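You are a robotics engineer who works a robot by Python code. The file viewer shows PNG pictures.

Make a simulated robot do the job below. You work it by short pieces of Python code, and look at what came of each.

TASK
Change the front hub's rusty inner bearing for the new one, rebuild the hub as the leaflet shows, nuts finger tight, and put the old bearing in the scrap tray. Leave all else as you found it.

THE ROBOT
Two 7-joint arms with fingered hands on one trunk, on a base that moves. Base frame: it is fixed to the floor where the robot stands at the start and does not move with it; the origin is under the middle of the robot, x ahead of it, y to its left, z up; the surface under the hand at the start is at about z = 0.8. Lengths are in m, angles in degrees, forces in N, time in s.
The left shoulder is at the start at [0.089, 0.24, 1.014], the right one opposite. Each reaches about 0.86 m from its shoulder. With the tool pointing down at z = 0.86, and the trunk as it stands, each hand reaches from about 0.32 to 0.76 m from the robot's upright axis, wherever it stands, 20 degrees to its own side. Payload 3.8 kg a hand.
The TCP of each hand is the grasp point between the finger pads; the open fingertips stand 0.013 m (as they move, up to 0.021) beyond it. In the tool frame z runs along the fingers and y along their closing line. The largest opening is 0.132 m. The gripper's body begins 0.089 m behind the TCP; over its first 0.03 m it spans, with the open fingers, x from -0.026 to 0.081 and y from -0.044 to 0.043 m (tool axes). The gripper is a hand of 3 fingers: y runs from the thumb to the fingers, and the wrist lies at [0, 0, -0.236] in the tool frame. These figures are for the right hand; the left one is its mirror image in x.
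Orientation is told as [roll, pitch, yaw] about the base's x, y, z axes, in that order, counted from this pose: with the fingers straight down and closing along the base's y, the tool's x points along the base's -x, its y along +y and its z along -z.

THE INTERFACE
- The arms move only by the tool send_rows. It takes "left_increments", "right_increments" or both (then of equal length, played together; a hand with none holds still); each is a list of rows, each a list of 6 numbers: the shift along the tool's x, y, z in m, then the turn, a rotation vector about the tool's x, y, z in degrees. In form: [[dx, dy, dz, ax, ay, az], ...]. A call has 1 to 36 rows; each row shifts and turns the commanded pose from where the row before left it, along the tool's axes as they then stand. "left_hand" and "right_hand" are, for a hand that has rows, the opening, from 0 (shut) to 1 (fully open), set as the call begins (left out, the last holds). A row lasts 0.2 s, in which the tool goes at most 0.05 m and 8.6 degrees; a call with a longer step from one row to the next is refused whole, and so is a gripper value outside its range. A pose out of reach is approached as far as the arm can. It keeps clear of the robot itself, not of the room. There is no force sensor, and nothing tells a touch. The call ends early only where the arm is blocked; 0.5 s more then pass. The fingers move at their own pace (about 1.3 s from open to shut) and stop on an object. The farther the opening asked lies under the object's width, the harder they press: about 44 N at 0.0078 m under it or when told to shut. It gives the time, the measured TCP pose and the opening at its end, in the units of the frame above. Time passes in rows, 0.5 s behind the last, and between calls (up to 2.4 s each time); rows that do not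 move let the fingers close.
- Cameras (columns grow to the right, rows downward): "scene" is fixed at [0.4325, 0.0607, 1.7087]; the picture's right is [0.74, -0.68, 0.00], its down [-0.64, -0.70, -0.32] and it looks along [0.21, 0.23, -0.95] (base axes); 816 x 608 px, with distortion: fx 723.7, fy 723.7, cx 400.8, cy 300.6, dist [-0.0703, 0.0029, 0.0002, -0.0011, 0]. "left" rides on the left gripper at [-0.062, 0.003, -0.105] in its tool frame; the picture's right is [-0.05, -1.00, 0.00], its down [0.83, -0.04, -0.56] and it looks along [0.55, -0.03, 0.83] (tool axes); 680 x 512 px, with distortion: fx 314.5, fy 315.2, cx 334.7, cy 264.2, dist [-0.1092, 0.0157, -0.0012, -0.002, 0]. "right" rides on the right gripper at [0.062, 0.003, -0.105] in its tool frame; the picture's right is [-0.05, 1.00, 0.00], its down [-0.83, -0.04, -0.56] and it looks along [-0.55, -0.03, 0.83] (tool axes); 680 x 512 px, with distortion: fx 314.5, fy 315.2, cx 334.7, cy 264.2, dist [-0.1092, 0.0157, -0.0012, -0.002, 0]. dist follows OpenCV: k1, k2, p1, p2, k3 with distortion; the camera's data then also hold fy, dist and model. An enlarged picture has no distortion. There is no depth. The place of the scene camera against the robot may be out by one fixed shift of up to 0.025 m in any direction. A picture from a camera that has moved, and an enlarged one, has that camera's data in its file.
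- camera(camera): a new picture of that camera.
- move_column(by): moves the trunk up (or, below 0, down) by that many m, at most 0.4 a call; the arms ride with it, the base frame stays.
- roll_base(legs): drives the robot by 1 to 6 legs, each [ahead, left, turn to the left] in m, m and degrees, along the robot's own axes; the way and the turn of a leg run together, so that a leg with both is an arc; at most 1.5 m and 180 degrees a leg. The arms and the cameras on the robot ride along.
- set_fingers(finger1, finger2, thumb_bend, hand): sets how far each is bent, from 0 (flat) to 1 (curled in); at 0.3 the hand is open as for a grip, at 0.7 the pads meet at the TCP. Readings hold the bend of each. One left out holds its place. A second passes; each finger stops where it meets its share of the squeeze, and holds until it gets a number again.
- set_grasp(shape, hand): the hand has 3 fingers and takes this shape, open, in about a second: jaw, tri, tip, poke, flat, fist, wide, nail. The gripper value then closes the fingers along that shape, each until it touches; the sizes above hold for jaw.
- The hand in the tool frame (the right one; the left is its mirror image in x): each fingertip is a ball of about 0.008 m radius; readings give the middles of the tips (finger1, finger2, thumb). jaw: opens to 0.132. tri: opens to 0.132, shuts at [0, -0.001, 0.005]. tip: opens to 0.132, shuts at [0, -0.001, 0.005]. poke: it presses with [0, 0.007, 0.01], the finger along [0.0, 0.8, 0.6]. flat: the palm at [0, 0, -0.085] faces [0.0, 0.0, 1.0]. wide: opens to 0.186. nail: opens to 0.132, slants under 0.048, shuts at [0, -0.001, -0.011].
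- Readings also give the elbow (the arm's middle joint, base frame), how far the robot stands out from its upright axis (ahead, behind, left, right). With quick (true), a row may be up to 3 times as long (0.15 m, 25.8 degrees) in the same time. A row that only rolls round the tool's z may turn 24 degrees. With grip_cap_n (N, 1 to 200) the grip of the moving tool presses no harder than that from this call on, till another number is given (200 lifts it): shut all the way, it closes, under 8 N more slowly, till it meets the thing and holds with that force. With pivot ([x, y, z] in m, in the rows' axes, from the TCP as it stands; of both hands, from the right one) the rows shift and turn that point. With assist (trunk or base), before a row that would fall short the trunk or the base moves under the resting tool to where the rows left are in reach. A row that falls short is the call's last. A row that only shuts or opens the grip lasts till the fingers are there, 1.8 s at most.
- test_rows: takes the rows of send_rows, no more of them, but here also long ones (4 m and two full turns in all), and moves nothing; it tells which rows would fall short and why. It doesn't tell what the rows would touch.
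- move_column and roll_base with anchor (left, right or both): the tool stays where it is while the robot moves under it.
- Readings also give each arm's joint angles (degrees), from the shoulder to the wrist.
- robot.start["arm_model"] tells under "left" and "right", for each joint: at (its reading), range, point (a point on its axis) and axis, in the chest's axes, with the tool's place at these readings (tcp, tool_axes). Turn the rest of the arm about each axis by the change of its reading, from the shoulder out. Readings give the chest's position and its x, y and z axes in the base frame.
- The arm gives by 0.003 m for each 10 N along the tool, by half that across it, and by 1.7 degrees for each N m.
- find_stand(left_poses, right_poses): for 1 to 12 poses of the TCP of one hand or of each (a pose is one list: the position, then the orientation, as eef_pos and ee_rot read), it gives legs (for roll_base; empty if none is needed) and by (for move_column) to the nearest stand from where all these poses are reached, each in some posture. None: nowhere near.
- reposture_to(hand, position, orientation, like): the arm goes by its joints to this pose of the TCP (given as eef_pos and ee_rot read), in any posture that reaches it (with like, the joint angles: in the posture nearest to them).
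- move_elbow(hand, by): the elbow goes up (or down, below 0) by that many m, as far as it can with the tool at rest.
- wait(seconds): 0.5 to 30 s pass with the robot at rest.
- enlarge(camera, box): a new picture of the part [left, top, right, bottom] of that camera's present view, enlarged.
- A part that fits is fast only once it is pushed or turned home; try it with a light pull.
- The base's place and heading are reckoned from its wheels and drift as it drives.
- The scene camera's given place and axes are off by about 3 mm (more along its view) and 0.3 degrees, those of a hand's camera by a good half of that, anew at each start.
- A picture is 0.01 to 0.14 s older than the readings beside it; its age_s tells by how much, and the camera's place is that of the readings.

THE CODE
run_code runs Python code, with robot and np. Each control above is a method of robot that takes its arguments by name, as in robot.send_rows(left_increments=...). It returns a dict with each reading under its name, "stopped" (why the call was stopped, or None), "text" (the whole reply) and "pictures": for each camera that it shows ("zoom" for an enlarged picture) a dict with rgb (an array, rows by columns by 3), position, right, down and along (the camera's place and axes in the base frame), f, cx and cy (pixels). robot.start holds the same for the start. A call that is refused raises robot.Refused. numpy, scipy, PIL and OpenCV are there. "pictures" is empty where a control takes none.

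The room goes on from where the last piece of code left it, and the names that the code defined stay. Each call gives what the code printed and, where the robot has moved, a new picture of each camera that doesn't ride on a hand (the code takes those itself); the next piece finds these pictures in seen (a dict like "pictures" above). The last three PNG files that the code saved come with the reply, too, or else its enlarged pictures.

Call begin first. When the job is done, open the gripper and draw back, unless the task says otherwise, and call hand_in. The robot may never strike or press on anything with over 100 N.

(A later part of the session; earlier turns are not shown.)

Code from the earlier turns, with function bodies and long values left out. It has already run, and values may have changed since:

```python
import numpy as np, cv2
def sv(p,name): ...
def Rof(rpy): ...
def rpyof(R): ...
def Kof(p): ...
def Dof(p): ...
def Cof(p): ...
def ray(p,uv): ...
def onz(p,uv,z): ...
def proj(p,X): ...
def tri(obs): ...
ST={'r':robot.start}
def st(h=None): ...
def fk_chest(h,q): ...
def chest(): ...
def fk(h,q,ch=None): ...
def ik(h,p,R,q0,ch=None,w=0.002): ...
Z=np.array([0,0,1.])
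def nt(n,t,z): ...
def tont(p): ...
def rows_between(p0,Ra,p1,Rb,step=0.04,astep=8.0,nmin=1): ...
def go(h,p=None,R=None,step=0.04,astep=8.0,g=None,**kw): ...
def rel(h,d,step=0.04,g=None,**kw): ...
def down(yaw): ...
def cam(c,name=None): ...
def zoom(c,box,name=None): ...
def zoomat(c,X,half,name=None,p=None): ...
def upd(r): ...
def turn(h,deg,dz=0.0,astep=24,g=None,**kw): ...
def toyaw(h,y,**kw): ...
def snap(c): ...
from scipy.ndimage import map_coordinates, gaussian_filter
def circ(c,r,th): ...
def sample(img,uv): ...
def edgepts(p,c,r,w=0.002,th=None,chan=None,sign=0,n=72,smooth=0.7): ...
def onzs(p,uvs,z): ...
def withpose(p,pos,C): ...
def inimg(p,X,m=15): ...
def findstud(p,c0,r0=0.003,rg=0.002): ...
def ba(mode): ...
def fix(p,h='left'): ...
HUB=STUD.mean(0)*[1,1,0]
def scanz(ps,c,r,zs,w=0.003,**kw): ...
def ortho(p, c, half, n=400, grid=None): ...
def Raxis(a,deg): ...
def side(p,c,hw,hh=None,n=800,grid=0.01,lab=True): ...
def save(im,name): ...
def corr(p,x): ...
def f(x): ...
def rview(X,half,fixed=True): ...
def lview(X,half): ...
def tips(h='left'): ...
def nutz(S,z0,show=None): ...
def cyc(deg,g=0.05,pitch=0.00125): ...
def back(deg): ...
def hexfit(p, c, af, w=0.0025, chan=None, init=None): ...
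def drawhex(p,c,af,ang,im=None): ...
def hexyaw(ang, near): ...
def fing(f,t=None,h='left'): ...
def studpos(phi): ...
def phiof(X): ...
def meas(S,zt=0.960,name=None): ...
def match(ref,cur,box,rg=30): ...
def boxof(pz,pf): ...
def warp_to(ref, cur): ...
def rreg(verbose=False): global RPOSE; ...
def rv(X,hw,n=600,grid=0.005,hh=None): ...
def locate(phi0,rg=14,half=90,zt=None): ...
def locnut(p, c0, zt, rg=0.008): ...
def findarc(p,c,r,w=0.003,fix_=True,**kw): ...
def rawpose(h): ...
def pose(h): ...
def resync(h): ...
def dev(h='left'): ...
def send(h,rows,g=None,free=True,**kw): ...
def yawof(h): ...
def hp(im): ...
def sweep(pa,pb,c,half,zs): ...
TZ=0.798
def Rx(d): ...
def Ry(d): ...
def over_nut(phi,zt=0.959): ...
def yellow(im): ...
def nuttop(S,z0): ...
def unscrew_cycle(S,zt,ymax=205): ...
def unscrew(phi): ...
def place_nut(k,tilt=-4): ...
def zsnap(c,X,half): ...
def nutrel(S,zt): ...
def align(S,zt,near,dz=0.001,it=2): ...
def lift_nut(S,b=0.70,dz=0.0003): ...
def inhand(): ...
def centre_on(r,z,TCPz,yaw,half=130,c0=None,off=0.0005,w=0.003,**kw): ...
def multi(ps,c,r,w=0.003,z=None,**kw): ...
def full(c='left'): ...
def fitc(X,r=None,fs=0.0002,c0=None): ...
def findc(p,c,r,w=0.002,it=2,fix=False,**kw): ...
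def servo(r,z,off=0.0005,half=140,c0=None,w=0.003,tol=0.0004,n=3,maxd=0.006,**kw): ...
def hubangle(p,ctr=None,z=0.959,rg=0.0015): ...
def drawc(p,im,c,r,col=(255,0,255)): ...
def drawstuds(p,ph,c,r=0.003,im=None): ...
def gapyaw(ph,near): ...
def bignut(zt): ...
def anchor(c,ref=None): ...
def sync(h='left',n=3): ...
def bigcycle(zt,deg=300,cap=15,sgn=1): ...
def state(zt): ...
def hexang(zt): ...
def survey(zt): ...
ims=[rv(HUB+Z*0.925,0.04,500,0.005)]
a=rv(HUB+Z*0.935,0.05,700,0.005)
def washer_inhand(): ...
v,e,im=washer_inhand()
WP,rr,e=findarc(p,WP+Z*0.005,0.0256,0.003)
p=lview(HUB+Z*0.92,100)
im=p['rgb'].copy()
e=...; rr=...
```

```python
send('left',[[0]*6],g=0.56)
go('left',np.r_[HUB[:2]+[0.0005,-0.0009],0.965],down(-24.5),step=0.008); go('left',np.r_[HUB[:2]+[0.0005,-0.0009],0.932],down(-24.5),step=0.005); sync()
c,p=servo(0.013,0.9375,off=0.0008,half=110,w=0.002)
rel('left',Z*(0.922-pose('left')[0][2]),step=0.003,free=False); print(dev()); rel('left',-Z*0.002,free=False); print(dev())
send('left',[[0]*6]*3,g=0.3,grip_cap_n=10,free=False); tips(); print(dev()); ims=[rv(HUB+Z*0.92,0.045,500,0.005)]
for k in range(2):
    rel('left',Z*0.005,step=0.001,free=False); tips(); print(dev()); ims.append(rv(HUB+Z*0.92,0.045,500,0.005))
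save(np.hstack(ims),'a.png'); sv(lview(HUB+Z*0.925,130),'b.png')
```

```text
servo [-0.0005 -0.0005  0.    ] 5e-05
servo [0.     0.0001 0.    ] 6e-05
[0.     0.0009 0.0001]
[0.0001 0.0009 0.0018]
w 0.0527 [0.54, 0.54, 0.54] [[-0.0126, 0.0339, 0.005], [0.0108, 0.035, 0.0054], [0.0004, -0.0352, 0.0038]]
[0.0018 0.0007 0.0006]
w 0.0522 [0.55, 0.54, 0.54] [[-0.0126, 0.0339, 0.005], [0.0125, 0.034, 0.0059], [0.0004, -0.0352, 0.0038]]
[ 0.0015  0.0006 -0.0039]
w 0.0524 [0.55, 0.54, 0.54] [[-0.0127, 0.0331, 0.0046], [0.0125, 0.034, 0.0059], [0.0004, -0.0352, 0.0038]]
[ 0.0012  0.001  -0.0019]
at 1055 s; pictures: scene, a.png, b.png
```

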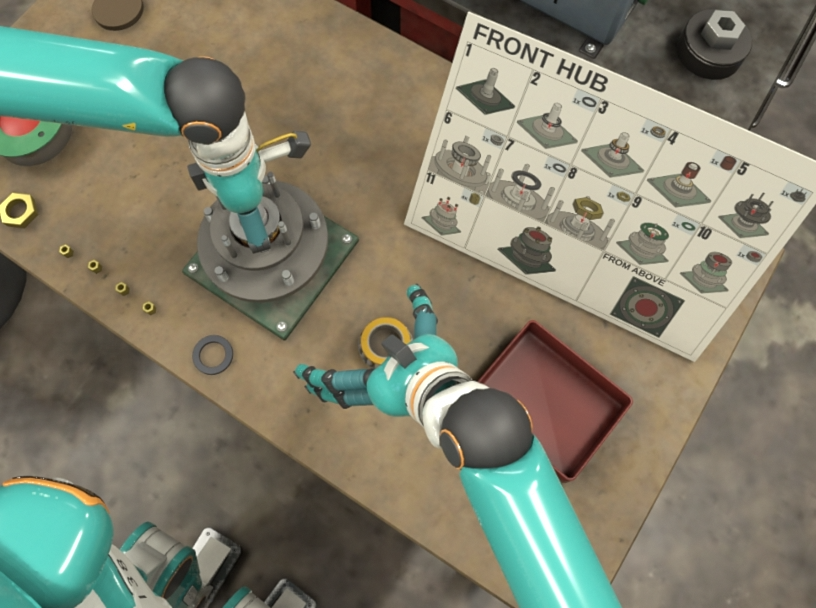

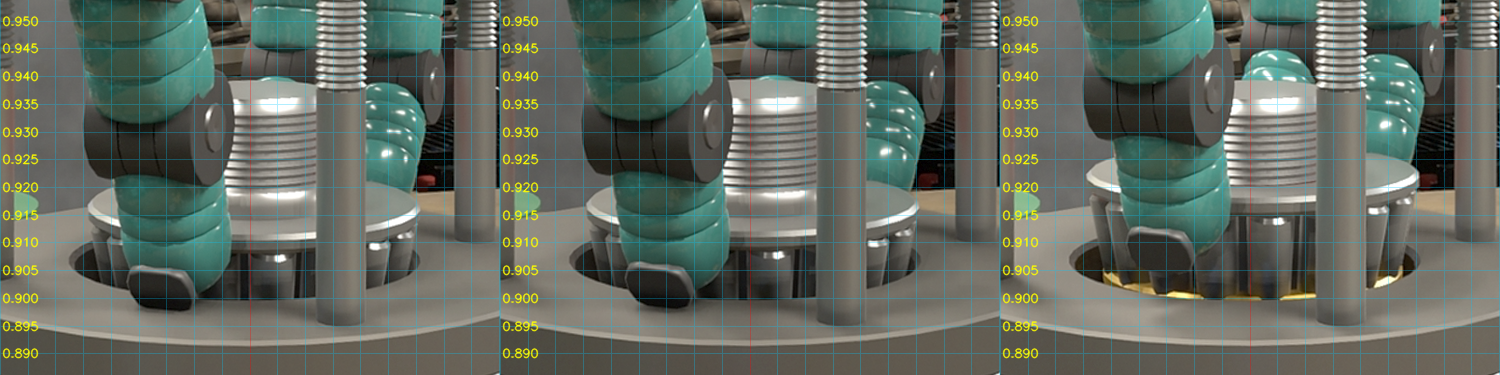

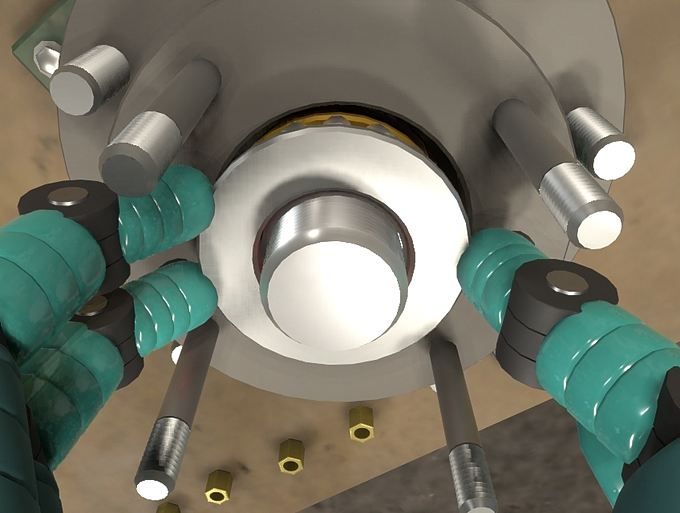

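```python
rel('left',Z*0.016,step=0.002,free=False); print(dev()); upd(robot.wait(seconds=2)); a=rv(HUB+Z*0.93,0.05,700,0.005)
rel('left',Z*0.02,step=0.002,free=False); print(dev()); rel('left',Z*0.03,step=0.006,free=False); sync(); tips(); st('left')
save(np.hstack([a,rv(HUB+Z*0.98,0.05,700,0.005)]),'a.png')
def ring_inhand(r,dz,w=0.002,half=120,**kw):
    tp,R=pose('left'); p=lview(tp,half); c,rr,e=findarc(p,tp-Z*dz,r,w,False,**kw); im=drawc(p,p['rgb'].copy(),c,rr); return R.T@(c-tp),rr,e,im
v,rr,e,im=ring_inhand(0.0177,0.005); print(v,rr,e); save(im,'b.png')
```

```text
[ 0.0019 -0.0003 -0.0016]
[ 0.0008  0.0008 -0.0026]
w 0.052 [0.55, 0.54, 0.54] [[-0.0127, 0.0331, 0.0046], [0.0125, 0.034, 0.0059], [0.0004, -0.0352, 0.0038]]
left [0.5568 0.4562 0.9941] [0.0, 0.1, -24.2] w 0.052 q [111.1, 46.0, -96.6, 81.5, -69.5, 77.2, -75.0] t 1063.9
[0.0008 0.0006 0.005 ] 0.01764562652982549 4.8442048458687686e-05
at 1064 s; pictures: scene, a.png, b.png
```

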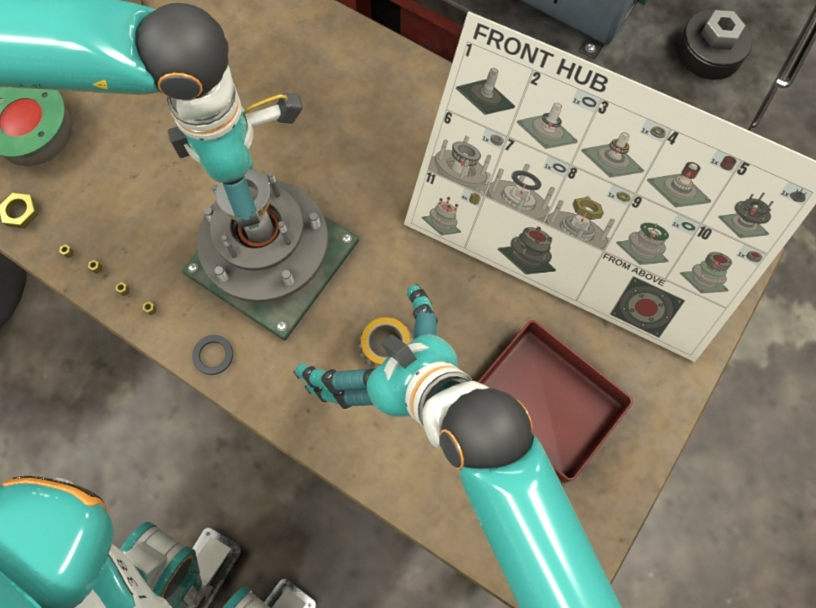

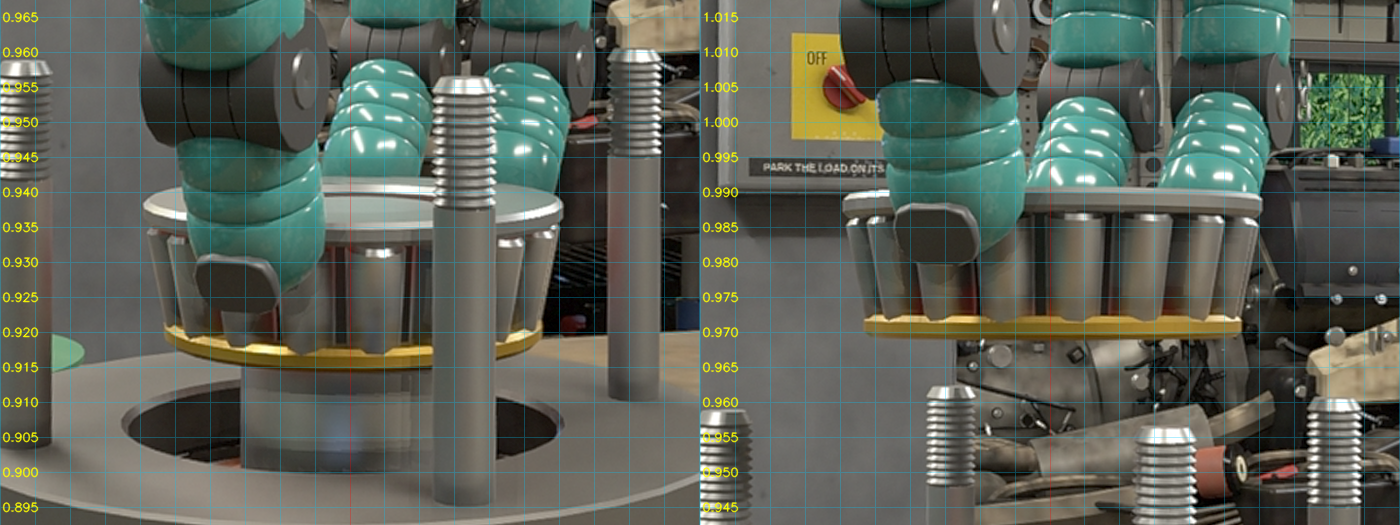

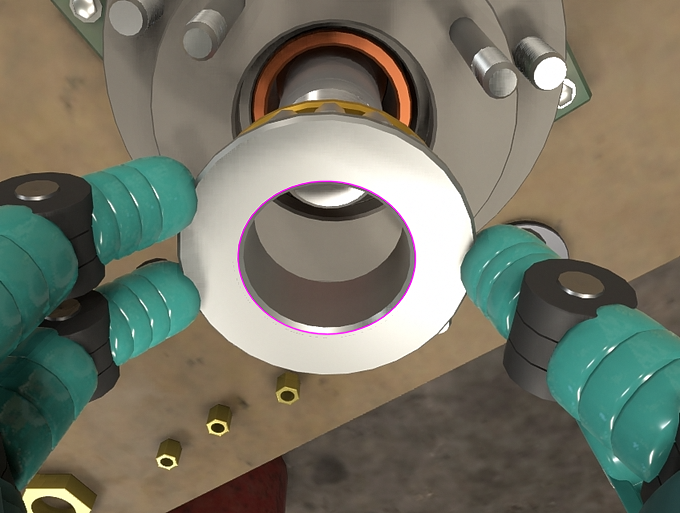

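```python
OBP=nt(0.515,0.755,TZ)
go('left',np.r_[OBP[:2],0.995],down(15),step=0.02,astep=4); go('left',OBP+Z*0.04,down(15),step=0.015); sync(); st('left'); tips()
go('left',OBP+Z*0.029,step=0.004)
for z in (0.026,0.024):
    go('left',OBP+Z*z,step=0.002,free=False); print(z,dev())
send('left',[[0]*6],g=0.56,free=False); rel('left',Z*0.035,step=0.006,free=False); sync()
p=lview(OBP+Z*0.02,110); OBP,rr,e=findarc(p,OBP+Z*0.02,0.0177,0.003); print(tont(OBP),e); save(drawc(p,p['rgb'].copy(),OBP,rr),'c.png')
go('left',np.r_[OBP[:2],1.01],down(15),step=0.03); go('left',HUB+Z*1.01,down(-24.5),g=1); sync()
p=lview(HUB+Z*0.91,130); sv(p,'b.png'); save(rv(HUB+Z*0.885,0.11,1000,0.01),'a.png')
```

```text
left [0.3054 0.8616 0.8375] [0.0, 0.2, 15.0] w 0.052 q [86.5, 93.3, -114.2, 85.5, -69.0, 52.4, -89.9] t 1073.1
w 0.052 [0.55, 0.54, 0.54] [[-0.0127, 0.0331, 0.0046], [0.0125, 0.034, 0.0059], [0.0004, -0.0352, 0.0038]]
0.026 [-0.0001 -0.     -0.0003]
0.024 [ 0.0007 -0.0008  0.0015]
[0.5134 0.7539 0.818 ] 5.546278367514999e-05
at 1085 s; pictures: scene, c.png, b.png, a.png
```

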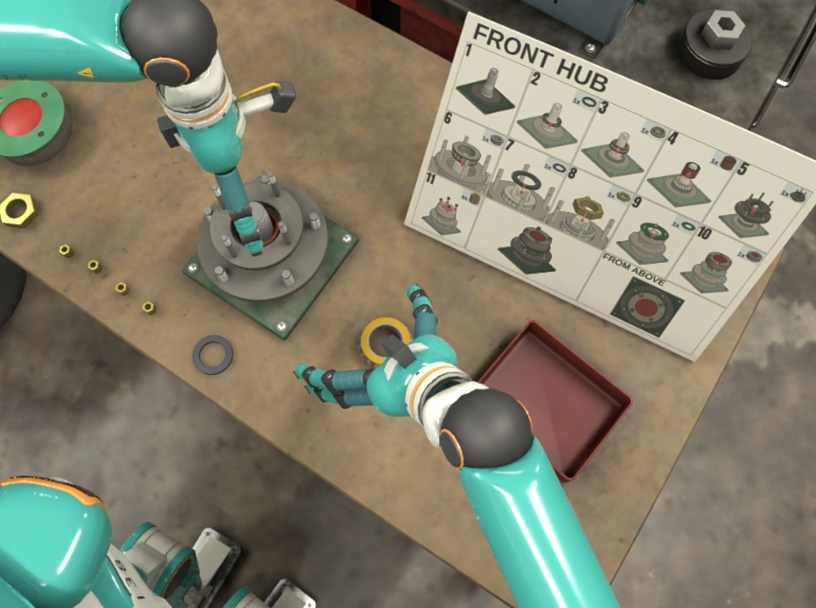

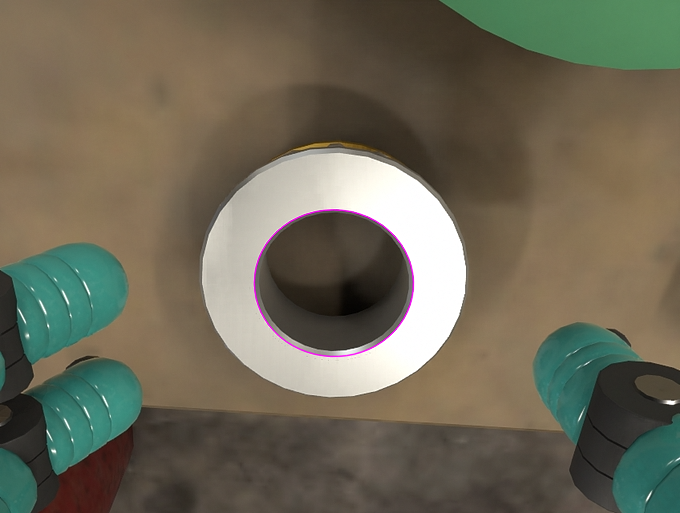

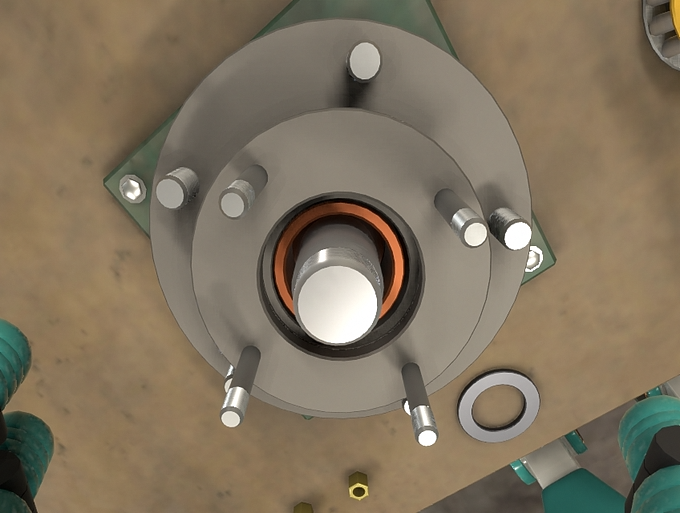

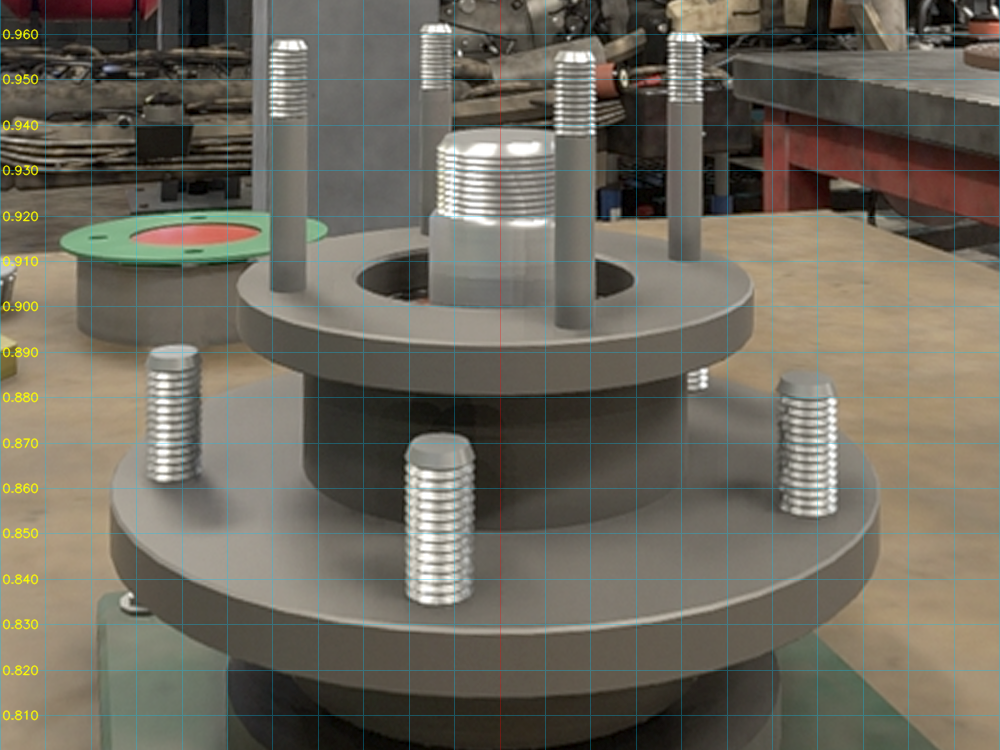

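```python
go('left',HUB+Z*0.96,down(-24.5),step=0.015); go('left',HUB+Z*0.925,down(-24.5),step=0.008); sync()
c,p=servo(0.0557,0.907,off=0.0005,half=170,w=0.003); cs,rr,e=findarc(p,HUB+Z*0.9375,0.013,0.003); print('hub-spindle',c-cs); save(drawc(p,drawc(p,p['rgb'].copy(),c,0.0557),cs,0.013),'c.png')
rel('left',Z*(0.904-pose('left')[0][2]),step=0.004,free=False); print(dev())
send('left',[[0]*6]*3,g=0.5,grip_cap_n=200,free=False); tips(); print(dev()); ims=[rv(HUB+Z*0.885,0.11,800,0.01)]
for k in range(3):
    rel('left',Z*0.005,step=0.00125,free=False); tips(); print(dev())
ims.append(rv(HUB+Z*0.885,0.11,800,0.01))
save(np.hstack(ims),'a.png'); sv(lview(HUB+Z*0.91,180),'b.png')
```

```text
servo [-0.0015 -0.0004 -0.    ] 0.00016
servo [-0.0003 -0.0002 -0.    ] 0.00016
hub-spindle [-0.0018 -0.0003 -0.0305]
[ 0.0005 -0.      0.0001]
w 0.0992 [0.4, 0.4, 0.4] [[-0.0126, 0.0578, 0.0056], [0.0116, 0.0582, 0.0055], [0.0004, -0.0602, 0.0051]]
[ 0.0008 -0.0001  0.0004]
w 0.0981 [0.4, 0.4, 0.43] [[-0.0126, 0.0578, 0.0056], [0.0116, 0.0582, 0.0055], [0.0004, -0.0602, 0.0051]]
[-0.0003 -0.0005 -0.0043]
w 0.098 [0.4, 0.4, 0.43] [[-0.0126, 0.0578, 0.0056], [0.0116, 0.0582, 0.0055], [0.0004, -0.0602, 0.0051]]
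[-0.0005 -0.0003 -0.009 ]
w 0.098 [0.4, 0.4, 0.43] [[-0.0126, 0.0578, 0.0056], [0.012, 0.0583, 0.0058], [0.0004, -0.0602, 0.0051]]
[-0.0004  0.0009 -0.0139]
at 1095 s; pictures: scene, c.png, a.png, b.png
```

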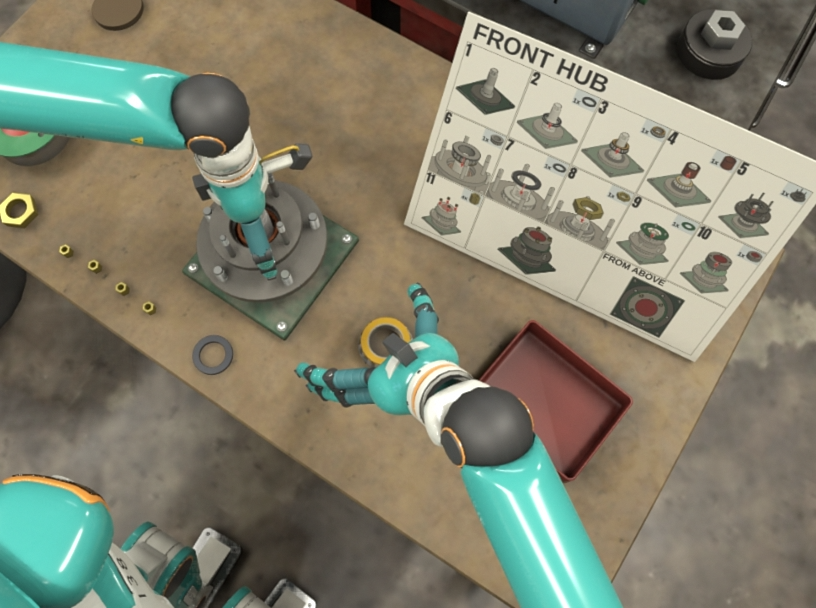

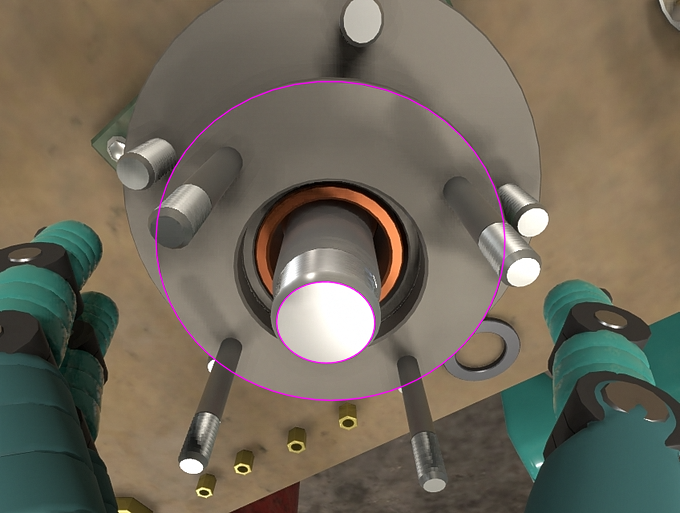

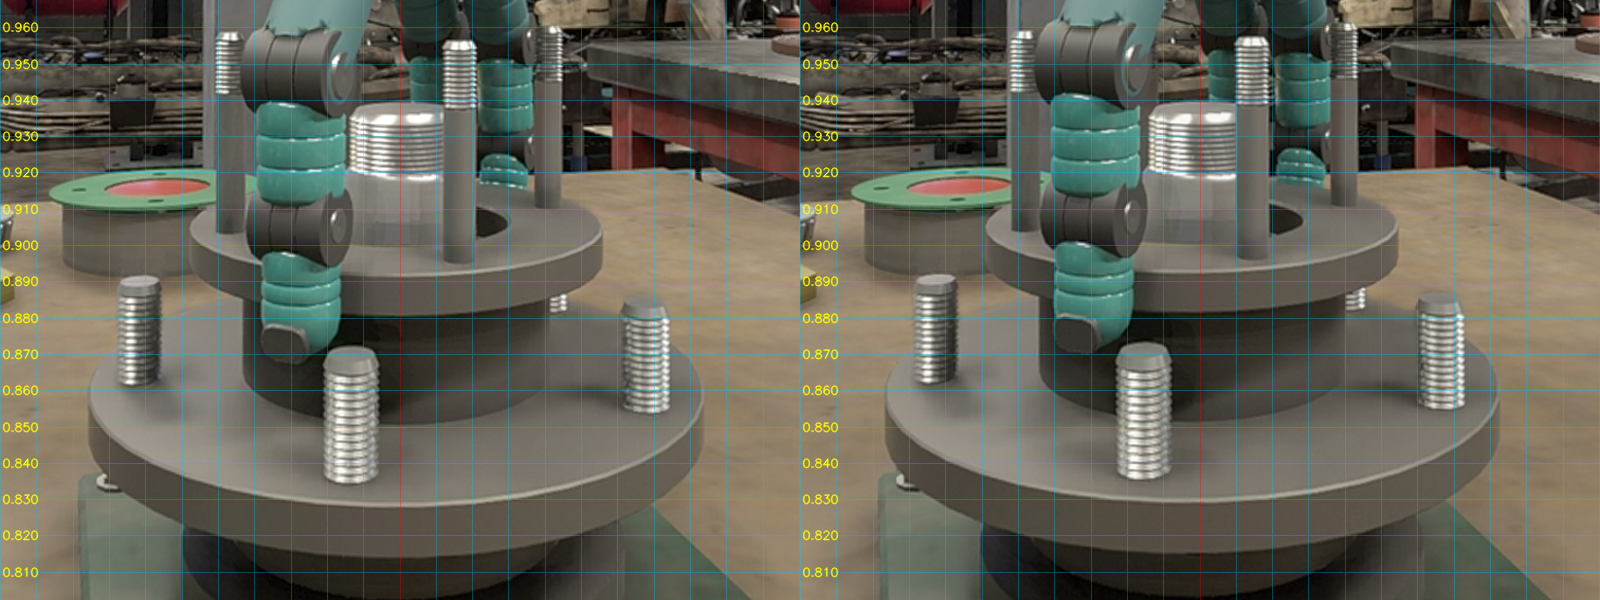

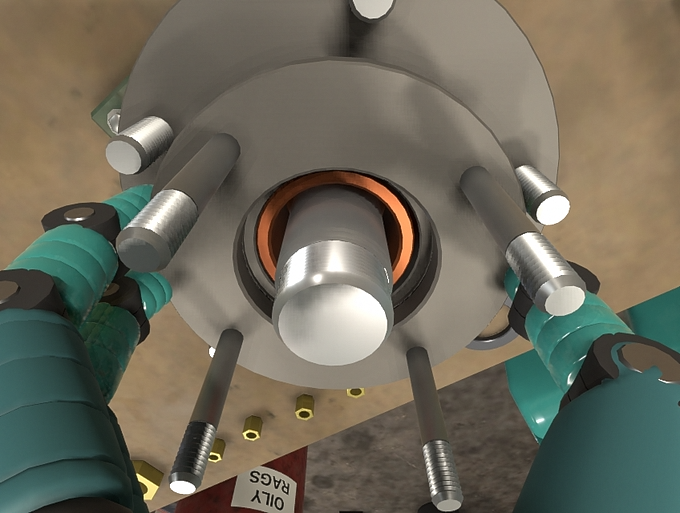

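```python
r=ST['r']; print(r['chest position'],r['chest axes'],r['left_ee_rot'])
rel('left',np.array([0.0018,0.0003,0]),step=0.001,free=False); print(dev())
for d in (6,-12,6):
    turn('left',d,astep=2,free=False); print(d,dev(),ST['r']['left_ee_rot'])
tips(); save(rv(HUB+Z*0.885,0.11,1000,0.01),'a.png')
```

```text
[0.0667, 0.2151, 1.1773] [[0.9554, 0.2516, -0.1549], [-0.2547, 0.967, 0.0001], [0.1498, 0.0394, 0.9879]] [0.0, 0.5, -24.4]
[-0.0022  0.0007 -0.0132]
6 [-0.0011 -0.     -0.0127] [-0.2, 0.4, -18.8]
-12 [-0.0013 -0.0004 -0.0125] [-0.6, 0.6, -29.9]
6 [-0.0011 -0.0004 -0.0123] [-0.5, 0.5, -24.9]
w 0.0975 [0.4, 0.4, 0.44] [[-0.0122, 0.0569, 0.0062], [0.012, 0.0583, 0.0058], [0.0004, -0.0602, 0.0051]]
at 1099 s; pictures: scene, a.png
```

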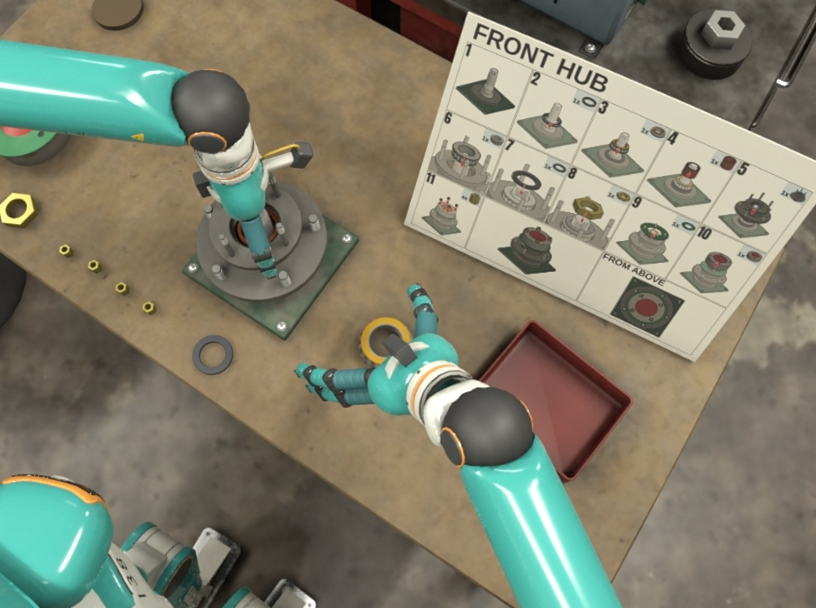

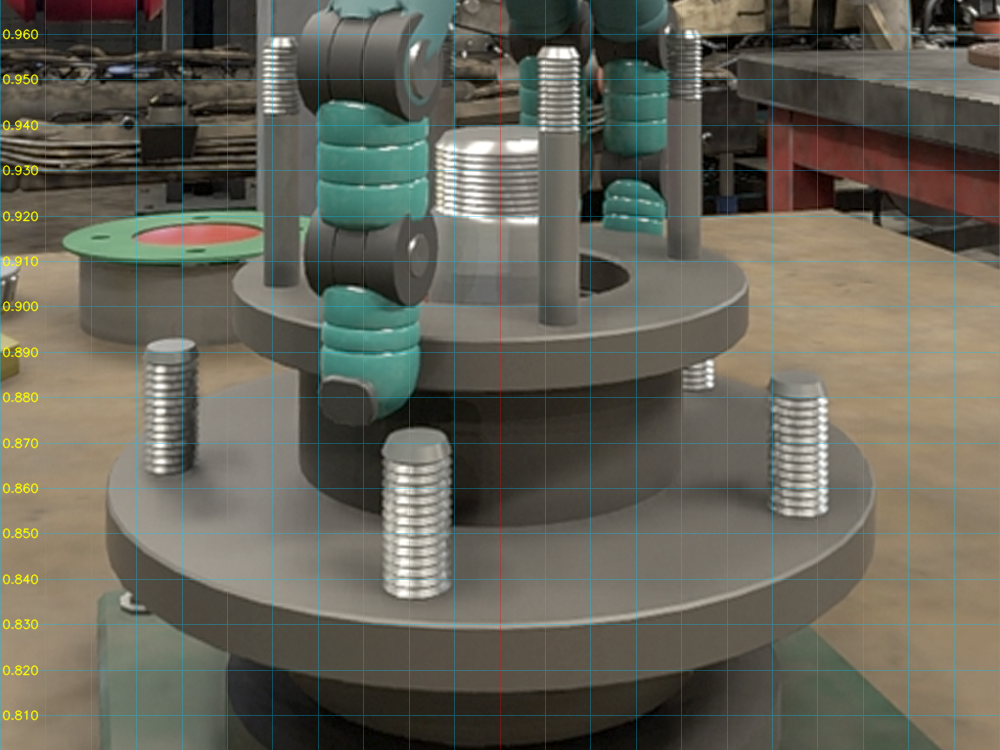

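```python
for k in range(3):
    rel('left',Z*0.0025,step=0.0025,free=False); d=dev(); print(d,rawpose('left')[0][2]); tips()
    if d[2]>-0.011: break
save(rv(HUB+Z*0.885,0.11,1000,0.01),'a.png')
```

```text
[-0.0008  0.0011 -0.0144] 0.9071
w 0.0975 [0.4, 0.4, 0.44] [[-0.0122, 0.0569, 0.0062], [0.012, 0.0583, 0.0058], [0.0004, -0.0602, 0.0051]]
[-0.001  -0.0003 -0.0119] 0.9121
w 0.0971 [0.41, 0.4, 0.44] [[-0.0121, 0.0556, 0.0057], [0.0123, 0.0573, 0.0057], [0.001, -0.0615, 0.005]]
[-0.0005  0.0011 -0.0133] 0.9132
w 0.0966 [0.41, 0.4, 0.44] [[-0.0121, 0.0556, 0.0057], [0.0123, 0.0573, 0.0057], [0.001, -0.0615, 0.005]]
at 1100 s; pictures: scene, a.png
```

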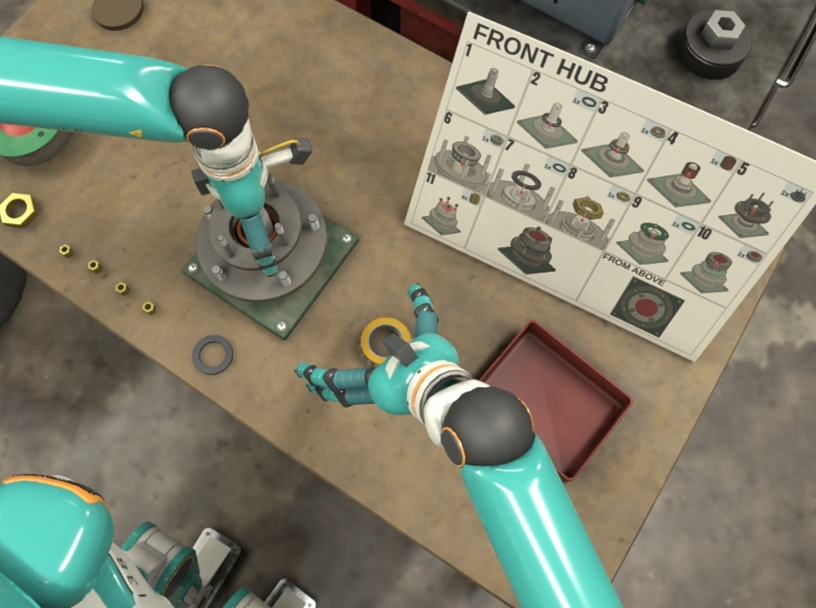

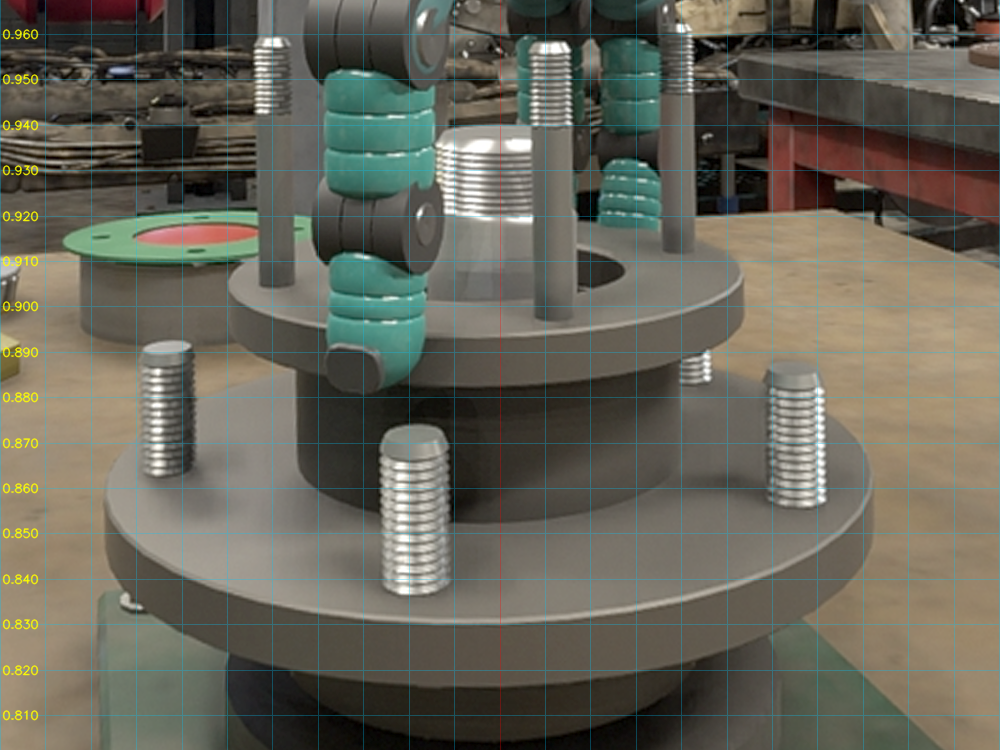

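```python
def hubrel():
    tp,R=pose('left'); p=lview(HUB+Z*0.92,170); dz=rawpose('left')[0][2]-tp[2]; p=withpose(p,p['position']+Z*dz,Cof(p))
    cs,rr,e=findarc(p,np.r_[tp[:2],0.9375],0.013,0.004); return cs-tp,e,p
v,e,p=hubrel(); print(v,e); sv(p,'b.png')
rel('left',-Z*0.014,step=0.002,free=False); print(dev()); send('left',[[0]*6]*2,g=1,free=False); print(dev()); sync()
v,e,p=hubrel(); print(v,e); ch,rr,e=findarc(p,HUB+Z*0.907,0.0557,0.004); print(ch-pose('left')[0],e); sv(p,'c.png')
save(rv(HUB+Z*0.865,0.11,1000,0.01),'a.png')
```

```text
[-0.0003 -0.0004  0.011 ] 6.481950694723834e-05
[0.0033 0.0043 0.0091]
[0.0004 0.0002 0.0009]
[0.     0.0004 0.024 ] 5.889303894170226e-05
[-0.0012 -0.0015 -0.0065] 0.00017978638327868432
at 1104 s; pictures: scene, b.png, c.png, a.png
```

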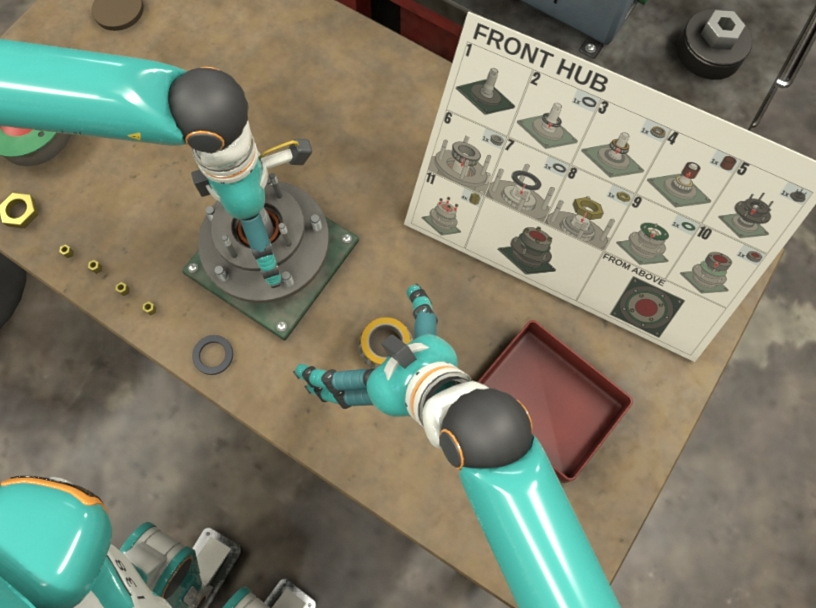

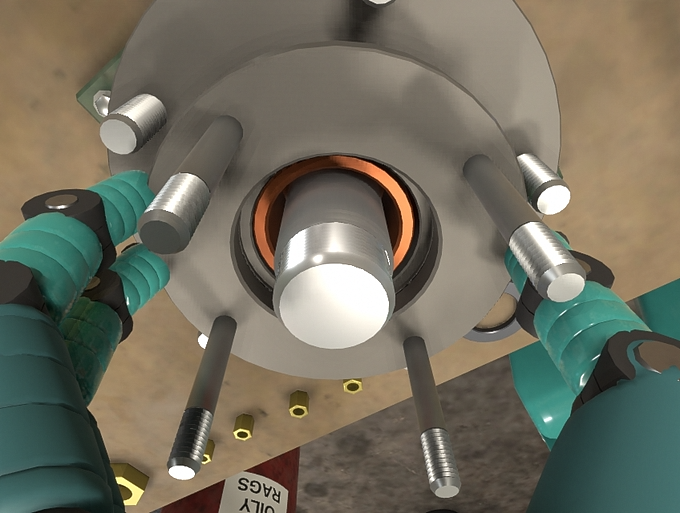

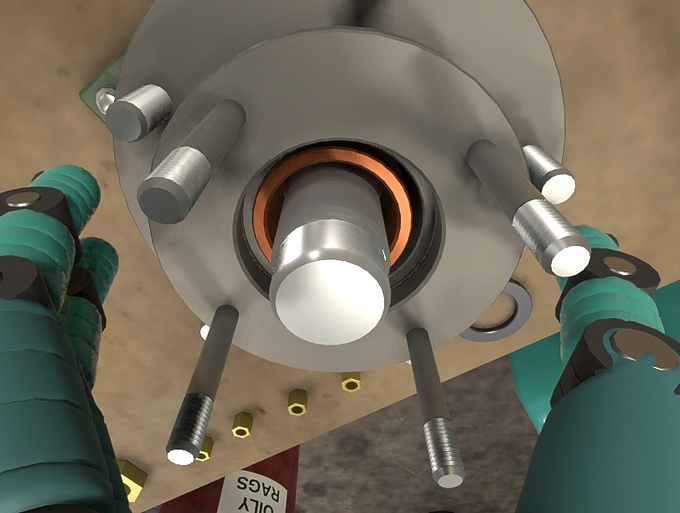

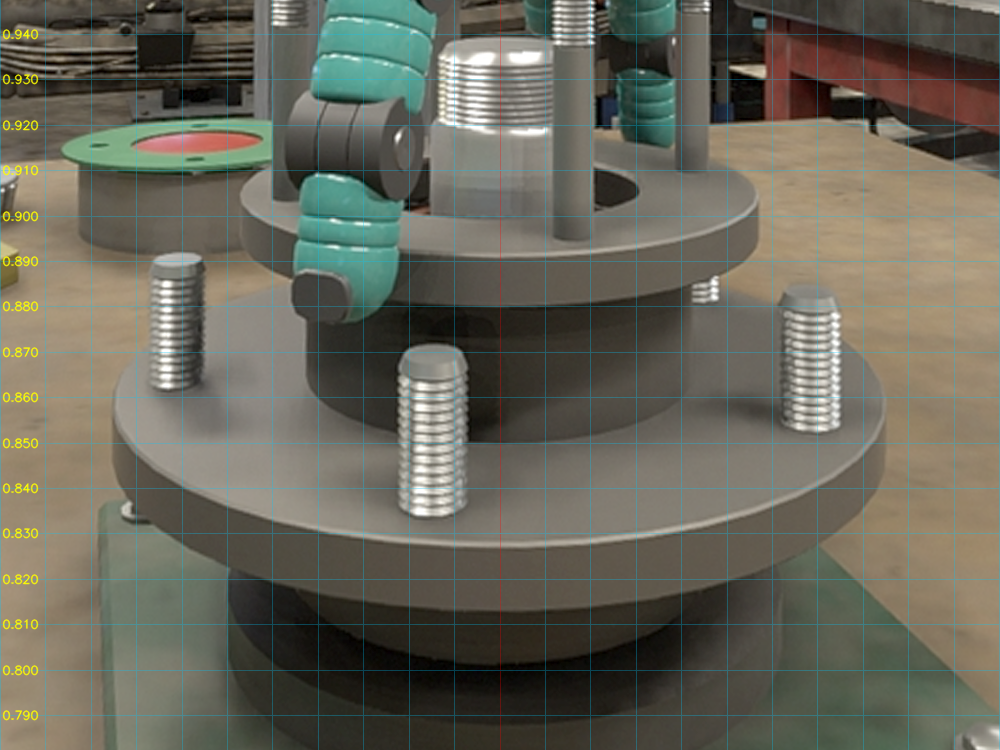

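```python
rel('left',Z*0.1,step=0.01); sync()
def wheelangle(p,ctr,z,R_=0.07):
    img=gaussian_filter(p['rgb'].astype(float),(1,1,0)); th=np.linspace(0,2*np.pi,16,endpoint=False); ring=np.c_[np.cos(th),np.sin(th),0*th]
    def sc(ph,R_,z):
        a=np.radians(ph+72*np.arange(5)); C=np.c_[ctr[0]+R_*np.cos(a),ctr[1]+R_*np.sin(a),np.full(5,z)]
        d=(sample(img,proj(p,(C[:,None]+0.004*ring).reshape(-1,3)))-sample(img,proj(p,(C[:,None]+0.0056*ring).reshape(-1,3)))).mean(1)
        return np.mean(np.sign(d)*np.sqrt(abs(d)))
    return max((sc(ph,r_,z_),ph,r_,z_) for ph in np.arange(0,72,0.5) for r_ in np.arange(0.066,0.074,0.001) for z_ in (z-0.002,z,z+0.002))
p=lview(HUB+Z*0.91,140); ph,cs,s=hubangle(p,rg=0.004); ch,rr,e=findarc(p,HUB+Z*0.907,0.0557,0.004); print(ph,cs-HUB,ch-HUB); w=wheelangle(p,ch,0.887); print(w)
im=drawstuds(p,ph,cs)
for a in np.radians(w[1]+72*np.arange(5)): drawc(p,im,np.r_[ch[:2]+w[2]*np.array([np.cos(a),np.sin(a)]),w[3]],0.0048)
for z in (0.860,0.862,0.864): print(z,findarc(p,np.r_[ch[:2],z],0.082,0.003,False))
save(im,'a.png')
for k in range(4):
    g=ph+45+90*k; print('fingers dir',g%360,'yaw',(g-90+130)%360-130,'offset from wheel gap',((g-w[1]-36)+36)%72-36)
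```

```text
15.0625 [-0.0009 -0.0022  0.959 ] [-0.001  -0.0026  0.907 ]
(np.float64(4.208126789008165), np.float64(42.0), np.float64(0.07), 0.889)
0.86 (array([0.5536, 0.4554, 0.86  ]), np.float64(0.0833877314691286), np.float64(6.708192356426335e-05))
0.862 (array([0.5541, 0.4552, 0.862 ]), np.float64(0.08274073166004645), np.float64(7.149401993750137e-05))
0.864 (array([0.5546, 0.455 , 0.864 ]), np.float64(0.08209059367460905), np.float64(6.999214821527822e-05))
fingers dir 60.0625 yaw -29.9375 offset from wheel gap -17.9375
fingers dir 150.0625 yaw 60.0625 offset from wheel gap 0.0625
fingers dir 240.0625 yaw 150.0625 offset from wheel gap 18.0625
fingers dir 330.0625 yaw -119.9375 offset from wheel gap -35.9375
at 1108 s; pictures: scene, a.png
```

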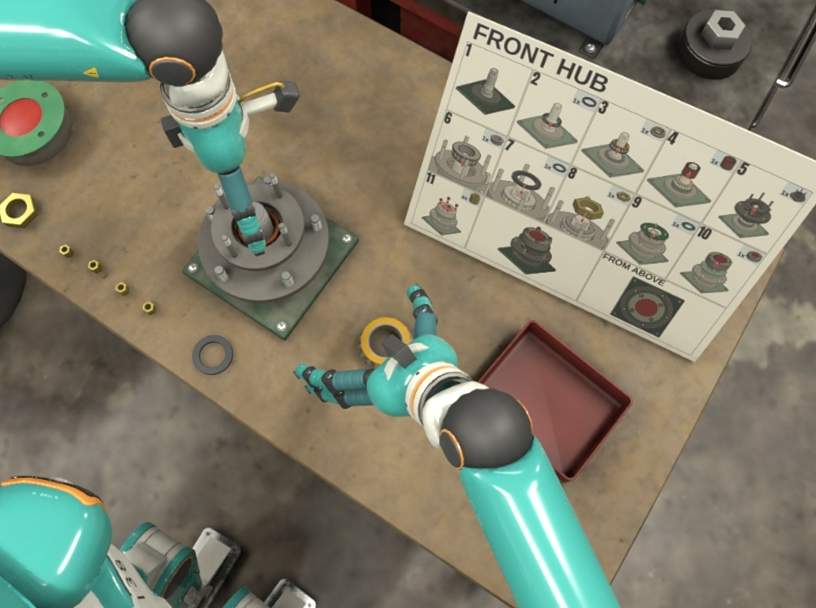

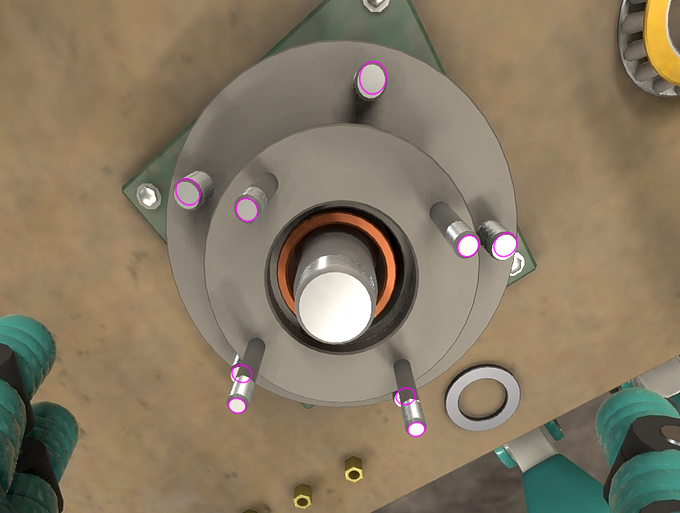

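```python
sh=0.002*np.array([np.cos(np.radians(156)),np.sin(np.radians(156)),0])
go('left',np.r_[ch[:2],0.96]+sh,down(-24),step=0.015); go('left',np.r_[ch[:2],0.915]+sh,down(-24),step=0.008); sync()
p=lview(HUB+Z*0.907,170); c,rr,e=findarc(p,np.r_[ch[:2],0.907],0.0557,0.003); d=(c+sh-pose('left')[0])*[1,1,0]; print(d,e); rel('left',d,free=False)
for z in (0.903,0.898,0.893):
    rel('left',Z*(z-pose('left')[0][2]),step=0.003,free=False); print(z,dev())
tips(); save(rv(HUB+Z*0.895,0.11,1000,0.01),'a.png'); sv(lview(HUB+Z*0.90,200),'b.png')
```

```text
[ 0.0011  0.0004 -0.    ] 0.00032560792391126206
0.903 [-0.0002  0.0004  0.0018]
0.898 [0.0014 0.0005 0.0032]
0.893 [0.0008 0.0002 0.003 ]
w 0.1317 [0.3, 0.3, 0.3] [[-0.0122, 0.074, 0.0046], [0.0128, 0.0741, 0.0047], [0.0, -0.0753, 0.004]]
at 1115 s; pictures: scene, a.png, b.png
```

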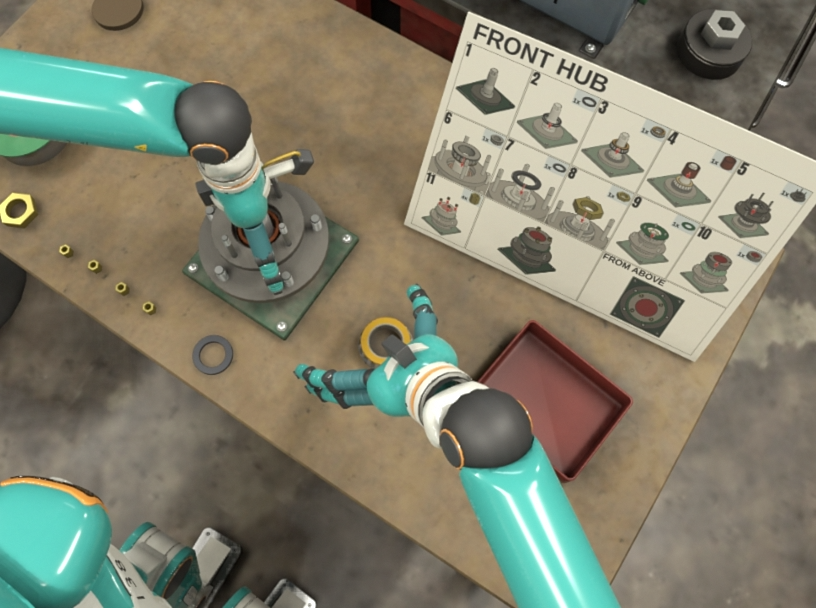

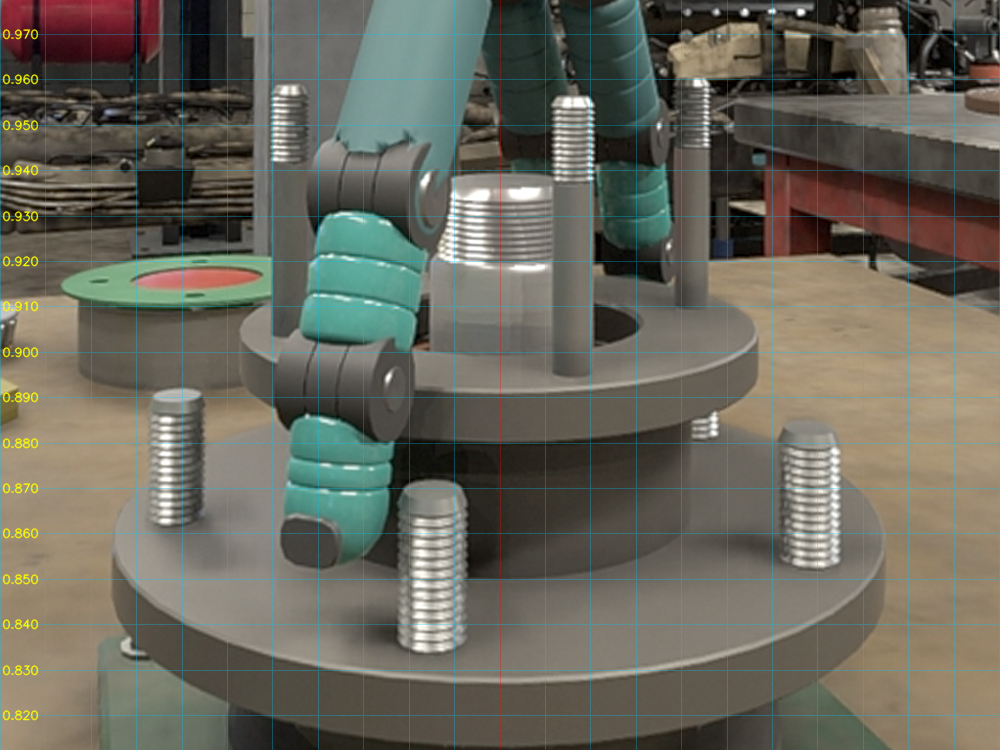

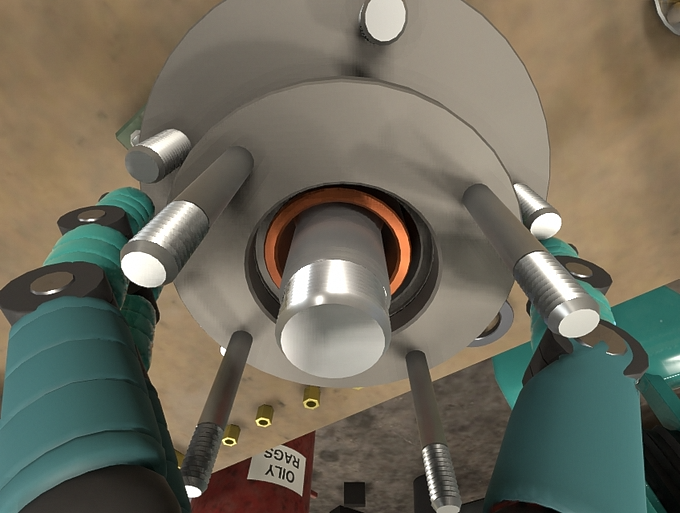

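```python
sync(); send('left',[[0]*6]*3,g=0,grip_cap_n=200,free=False); tips(); print(dev())
def sv0(): return rv(HUB+Z*0.895,0.11,1000,None)
ref=sv0()
def hubz(im):
    a=match(ref,im,(775,410,845,500),40); b=match(ref,im,(145,380,210,450),40); s=match(ref,im,(455,165,550,215),20); k=0.22
    return 'right %.2f left %.2f lat %.2f'%(-(a[0][1]-s[0][1])*k,-(b[0][1]-s[0][1])*k,(a[0][0]+b[0][0]-2*s[0][0])/2*k),round(float(min(a[1],b[1],s[1])),2)
for k in range(6):
    rel('left',Z*0.0025,step=0.0025,free=False); im=sv0(); print(dev(),rawpose('left')[0][2],hubz(im))
tips(); save(im,'a.png')
```

```text
w 0.0957 [0.41, 0.42, 0.41] [[-0.0127, 0.0566, 0.0048], [0.0116, 0.0547, 0.0047], [0.0005, -0.0583, 0.0038]]
[-0.     -0.0024 -0.0012]
[-0.0001 -0.0024 -0.0038] 0.8947 ('right 0.05 left 0.04 lat -0.20', 0.95)
[-0.0001 -0.0023 -0.0061] 0.8949 ('right 0.02 left 0.04 lat -0.10', 0.96)
[-0.0002 -0.0022 -0.0083] 0.8952 ('right 0.13 left 0.02 lat -0.20', 0.95)
[-0.001   0.0006 -0.0118] 0.8942 ('right 0.30 left 0.32 lat -1.06', 0.89)
[-0.001   0.0007 -0.014 ] 0.8945 ('right 0.43 left 0.38 lat -1.06', 0.9)
[-0.0013  0.0014 -0.0152] 0.8958 ('right 0.99 left 0.42 lat -1.80', 0.86)
w 0.0932 [0.41, 0.41, 0.42] [[-0.0127, 0.0566, 0.0048], [0.0116, 0.0547, 0.0047], [-0.0004, -0.0588, 0.004]]
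at 1121 s; pictures: scene, a.png
```

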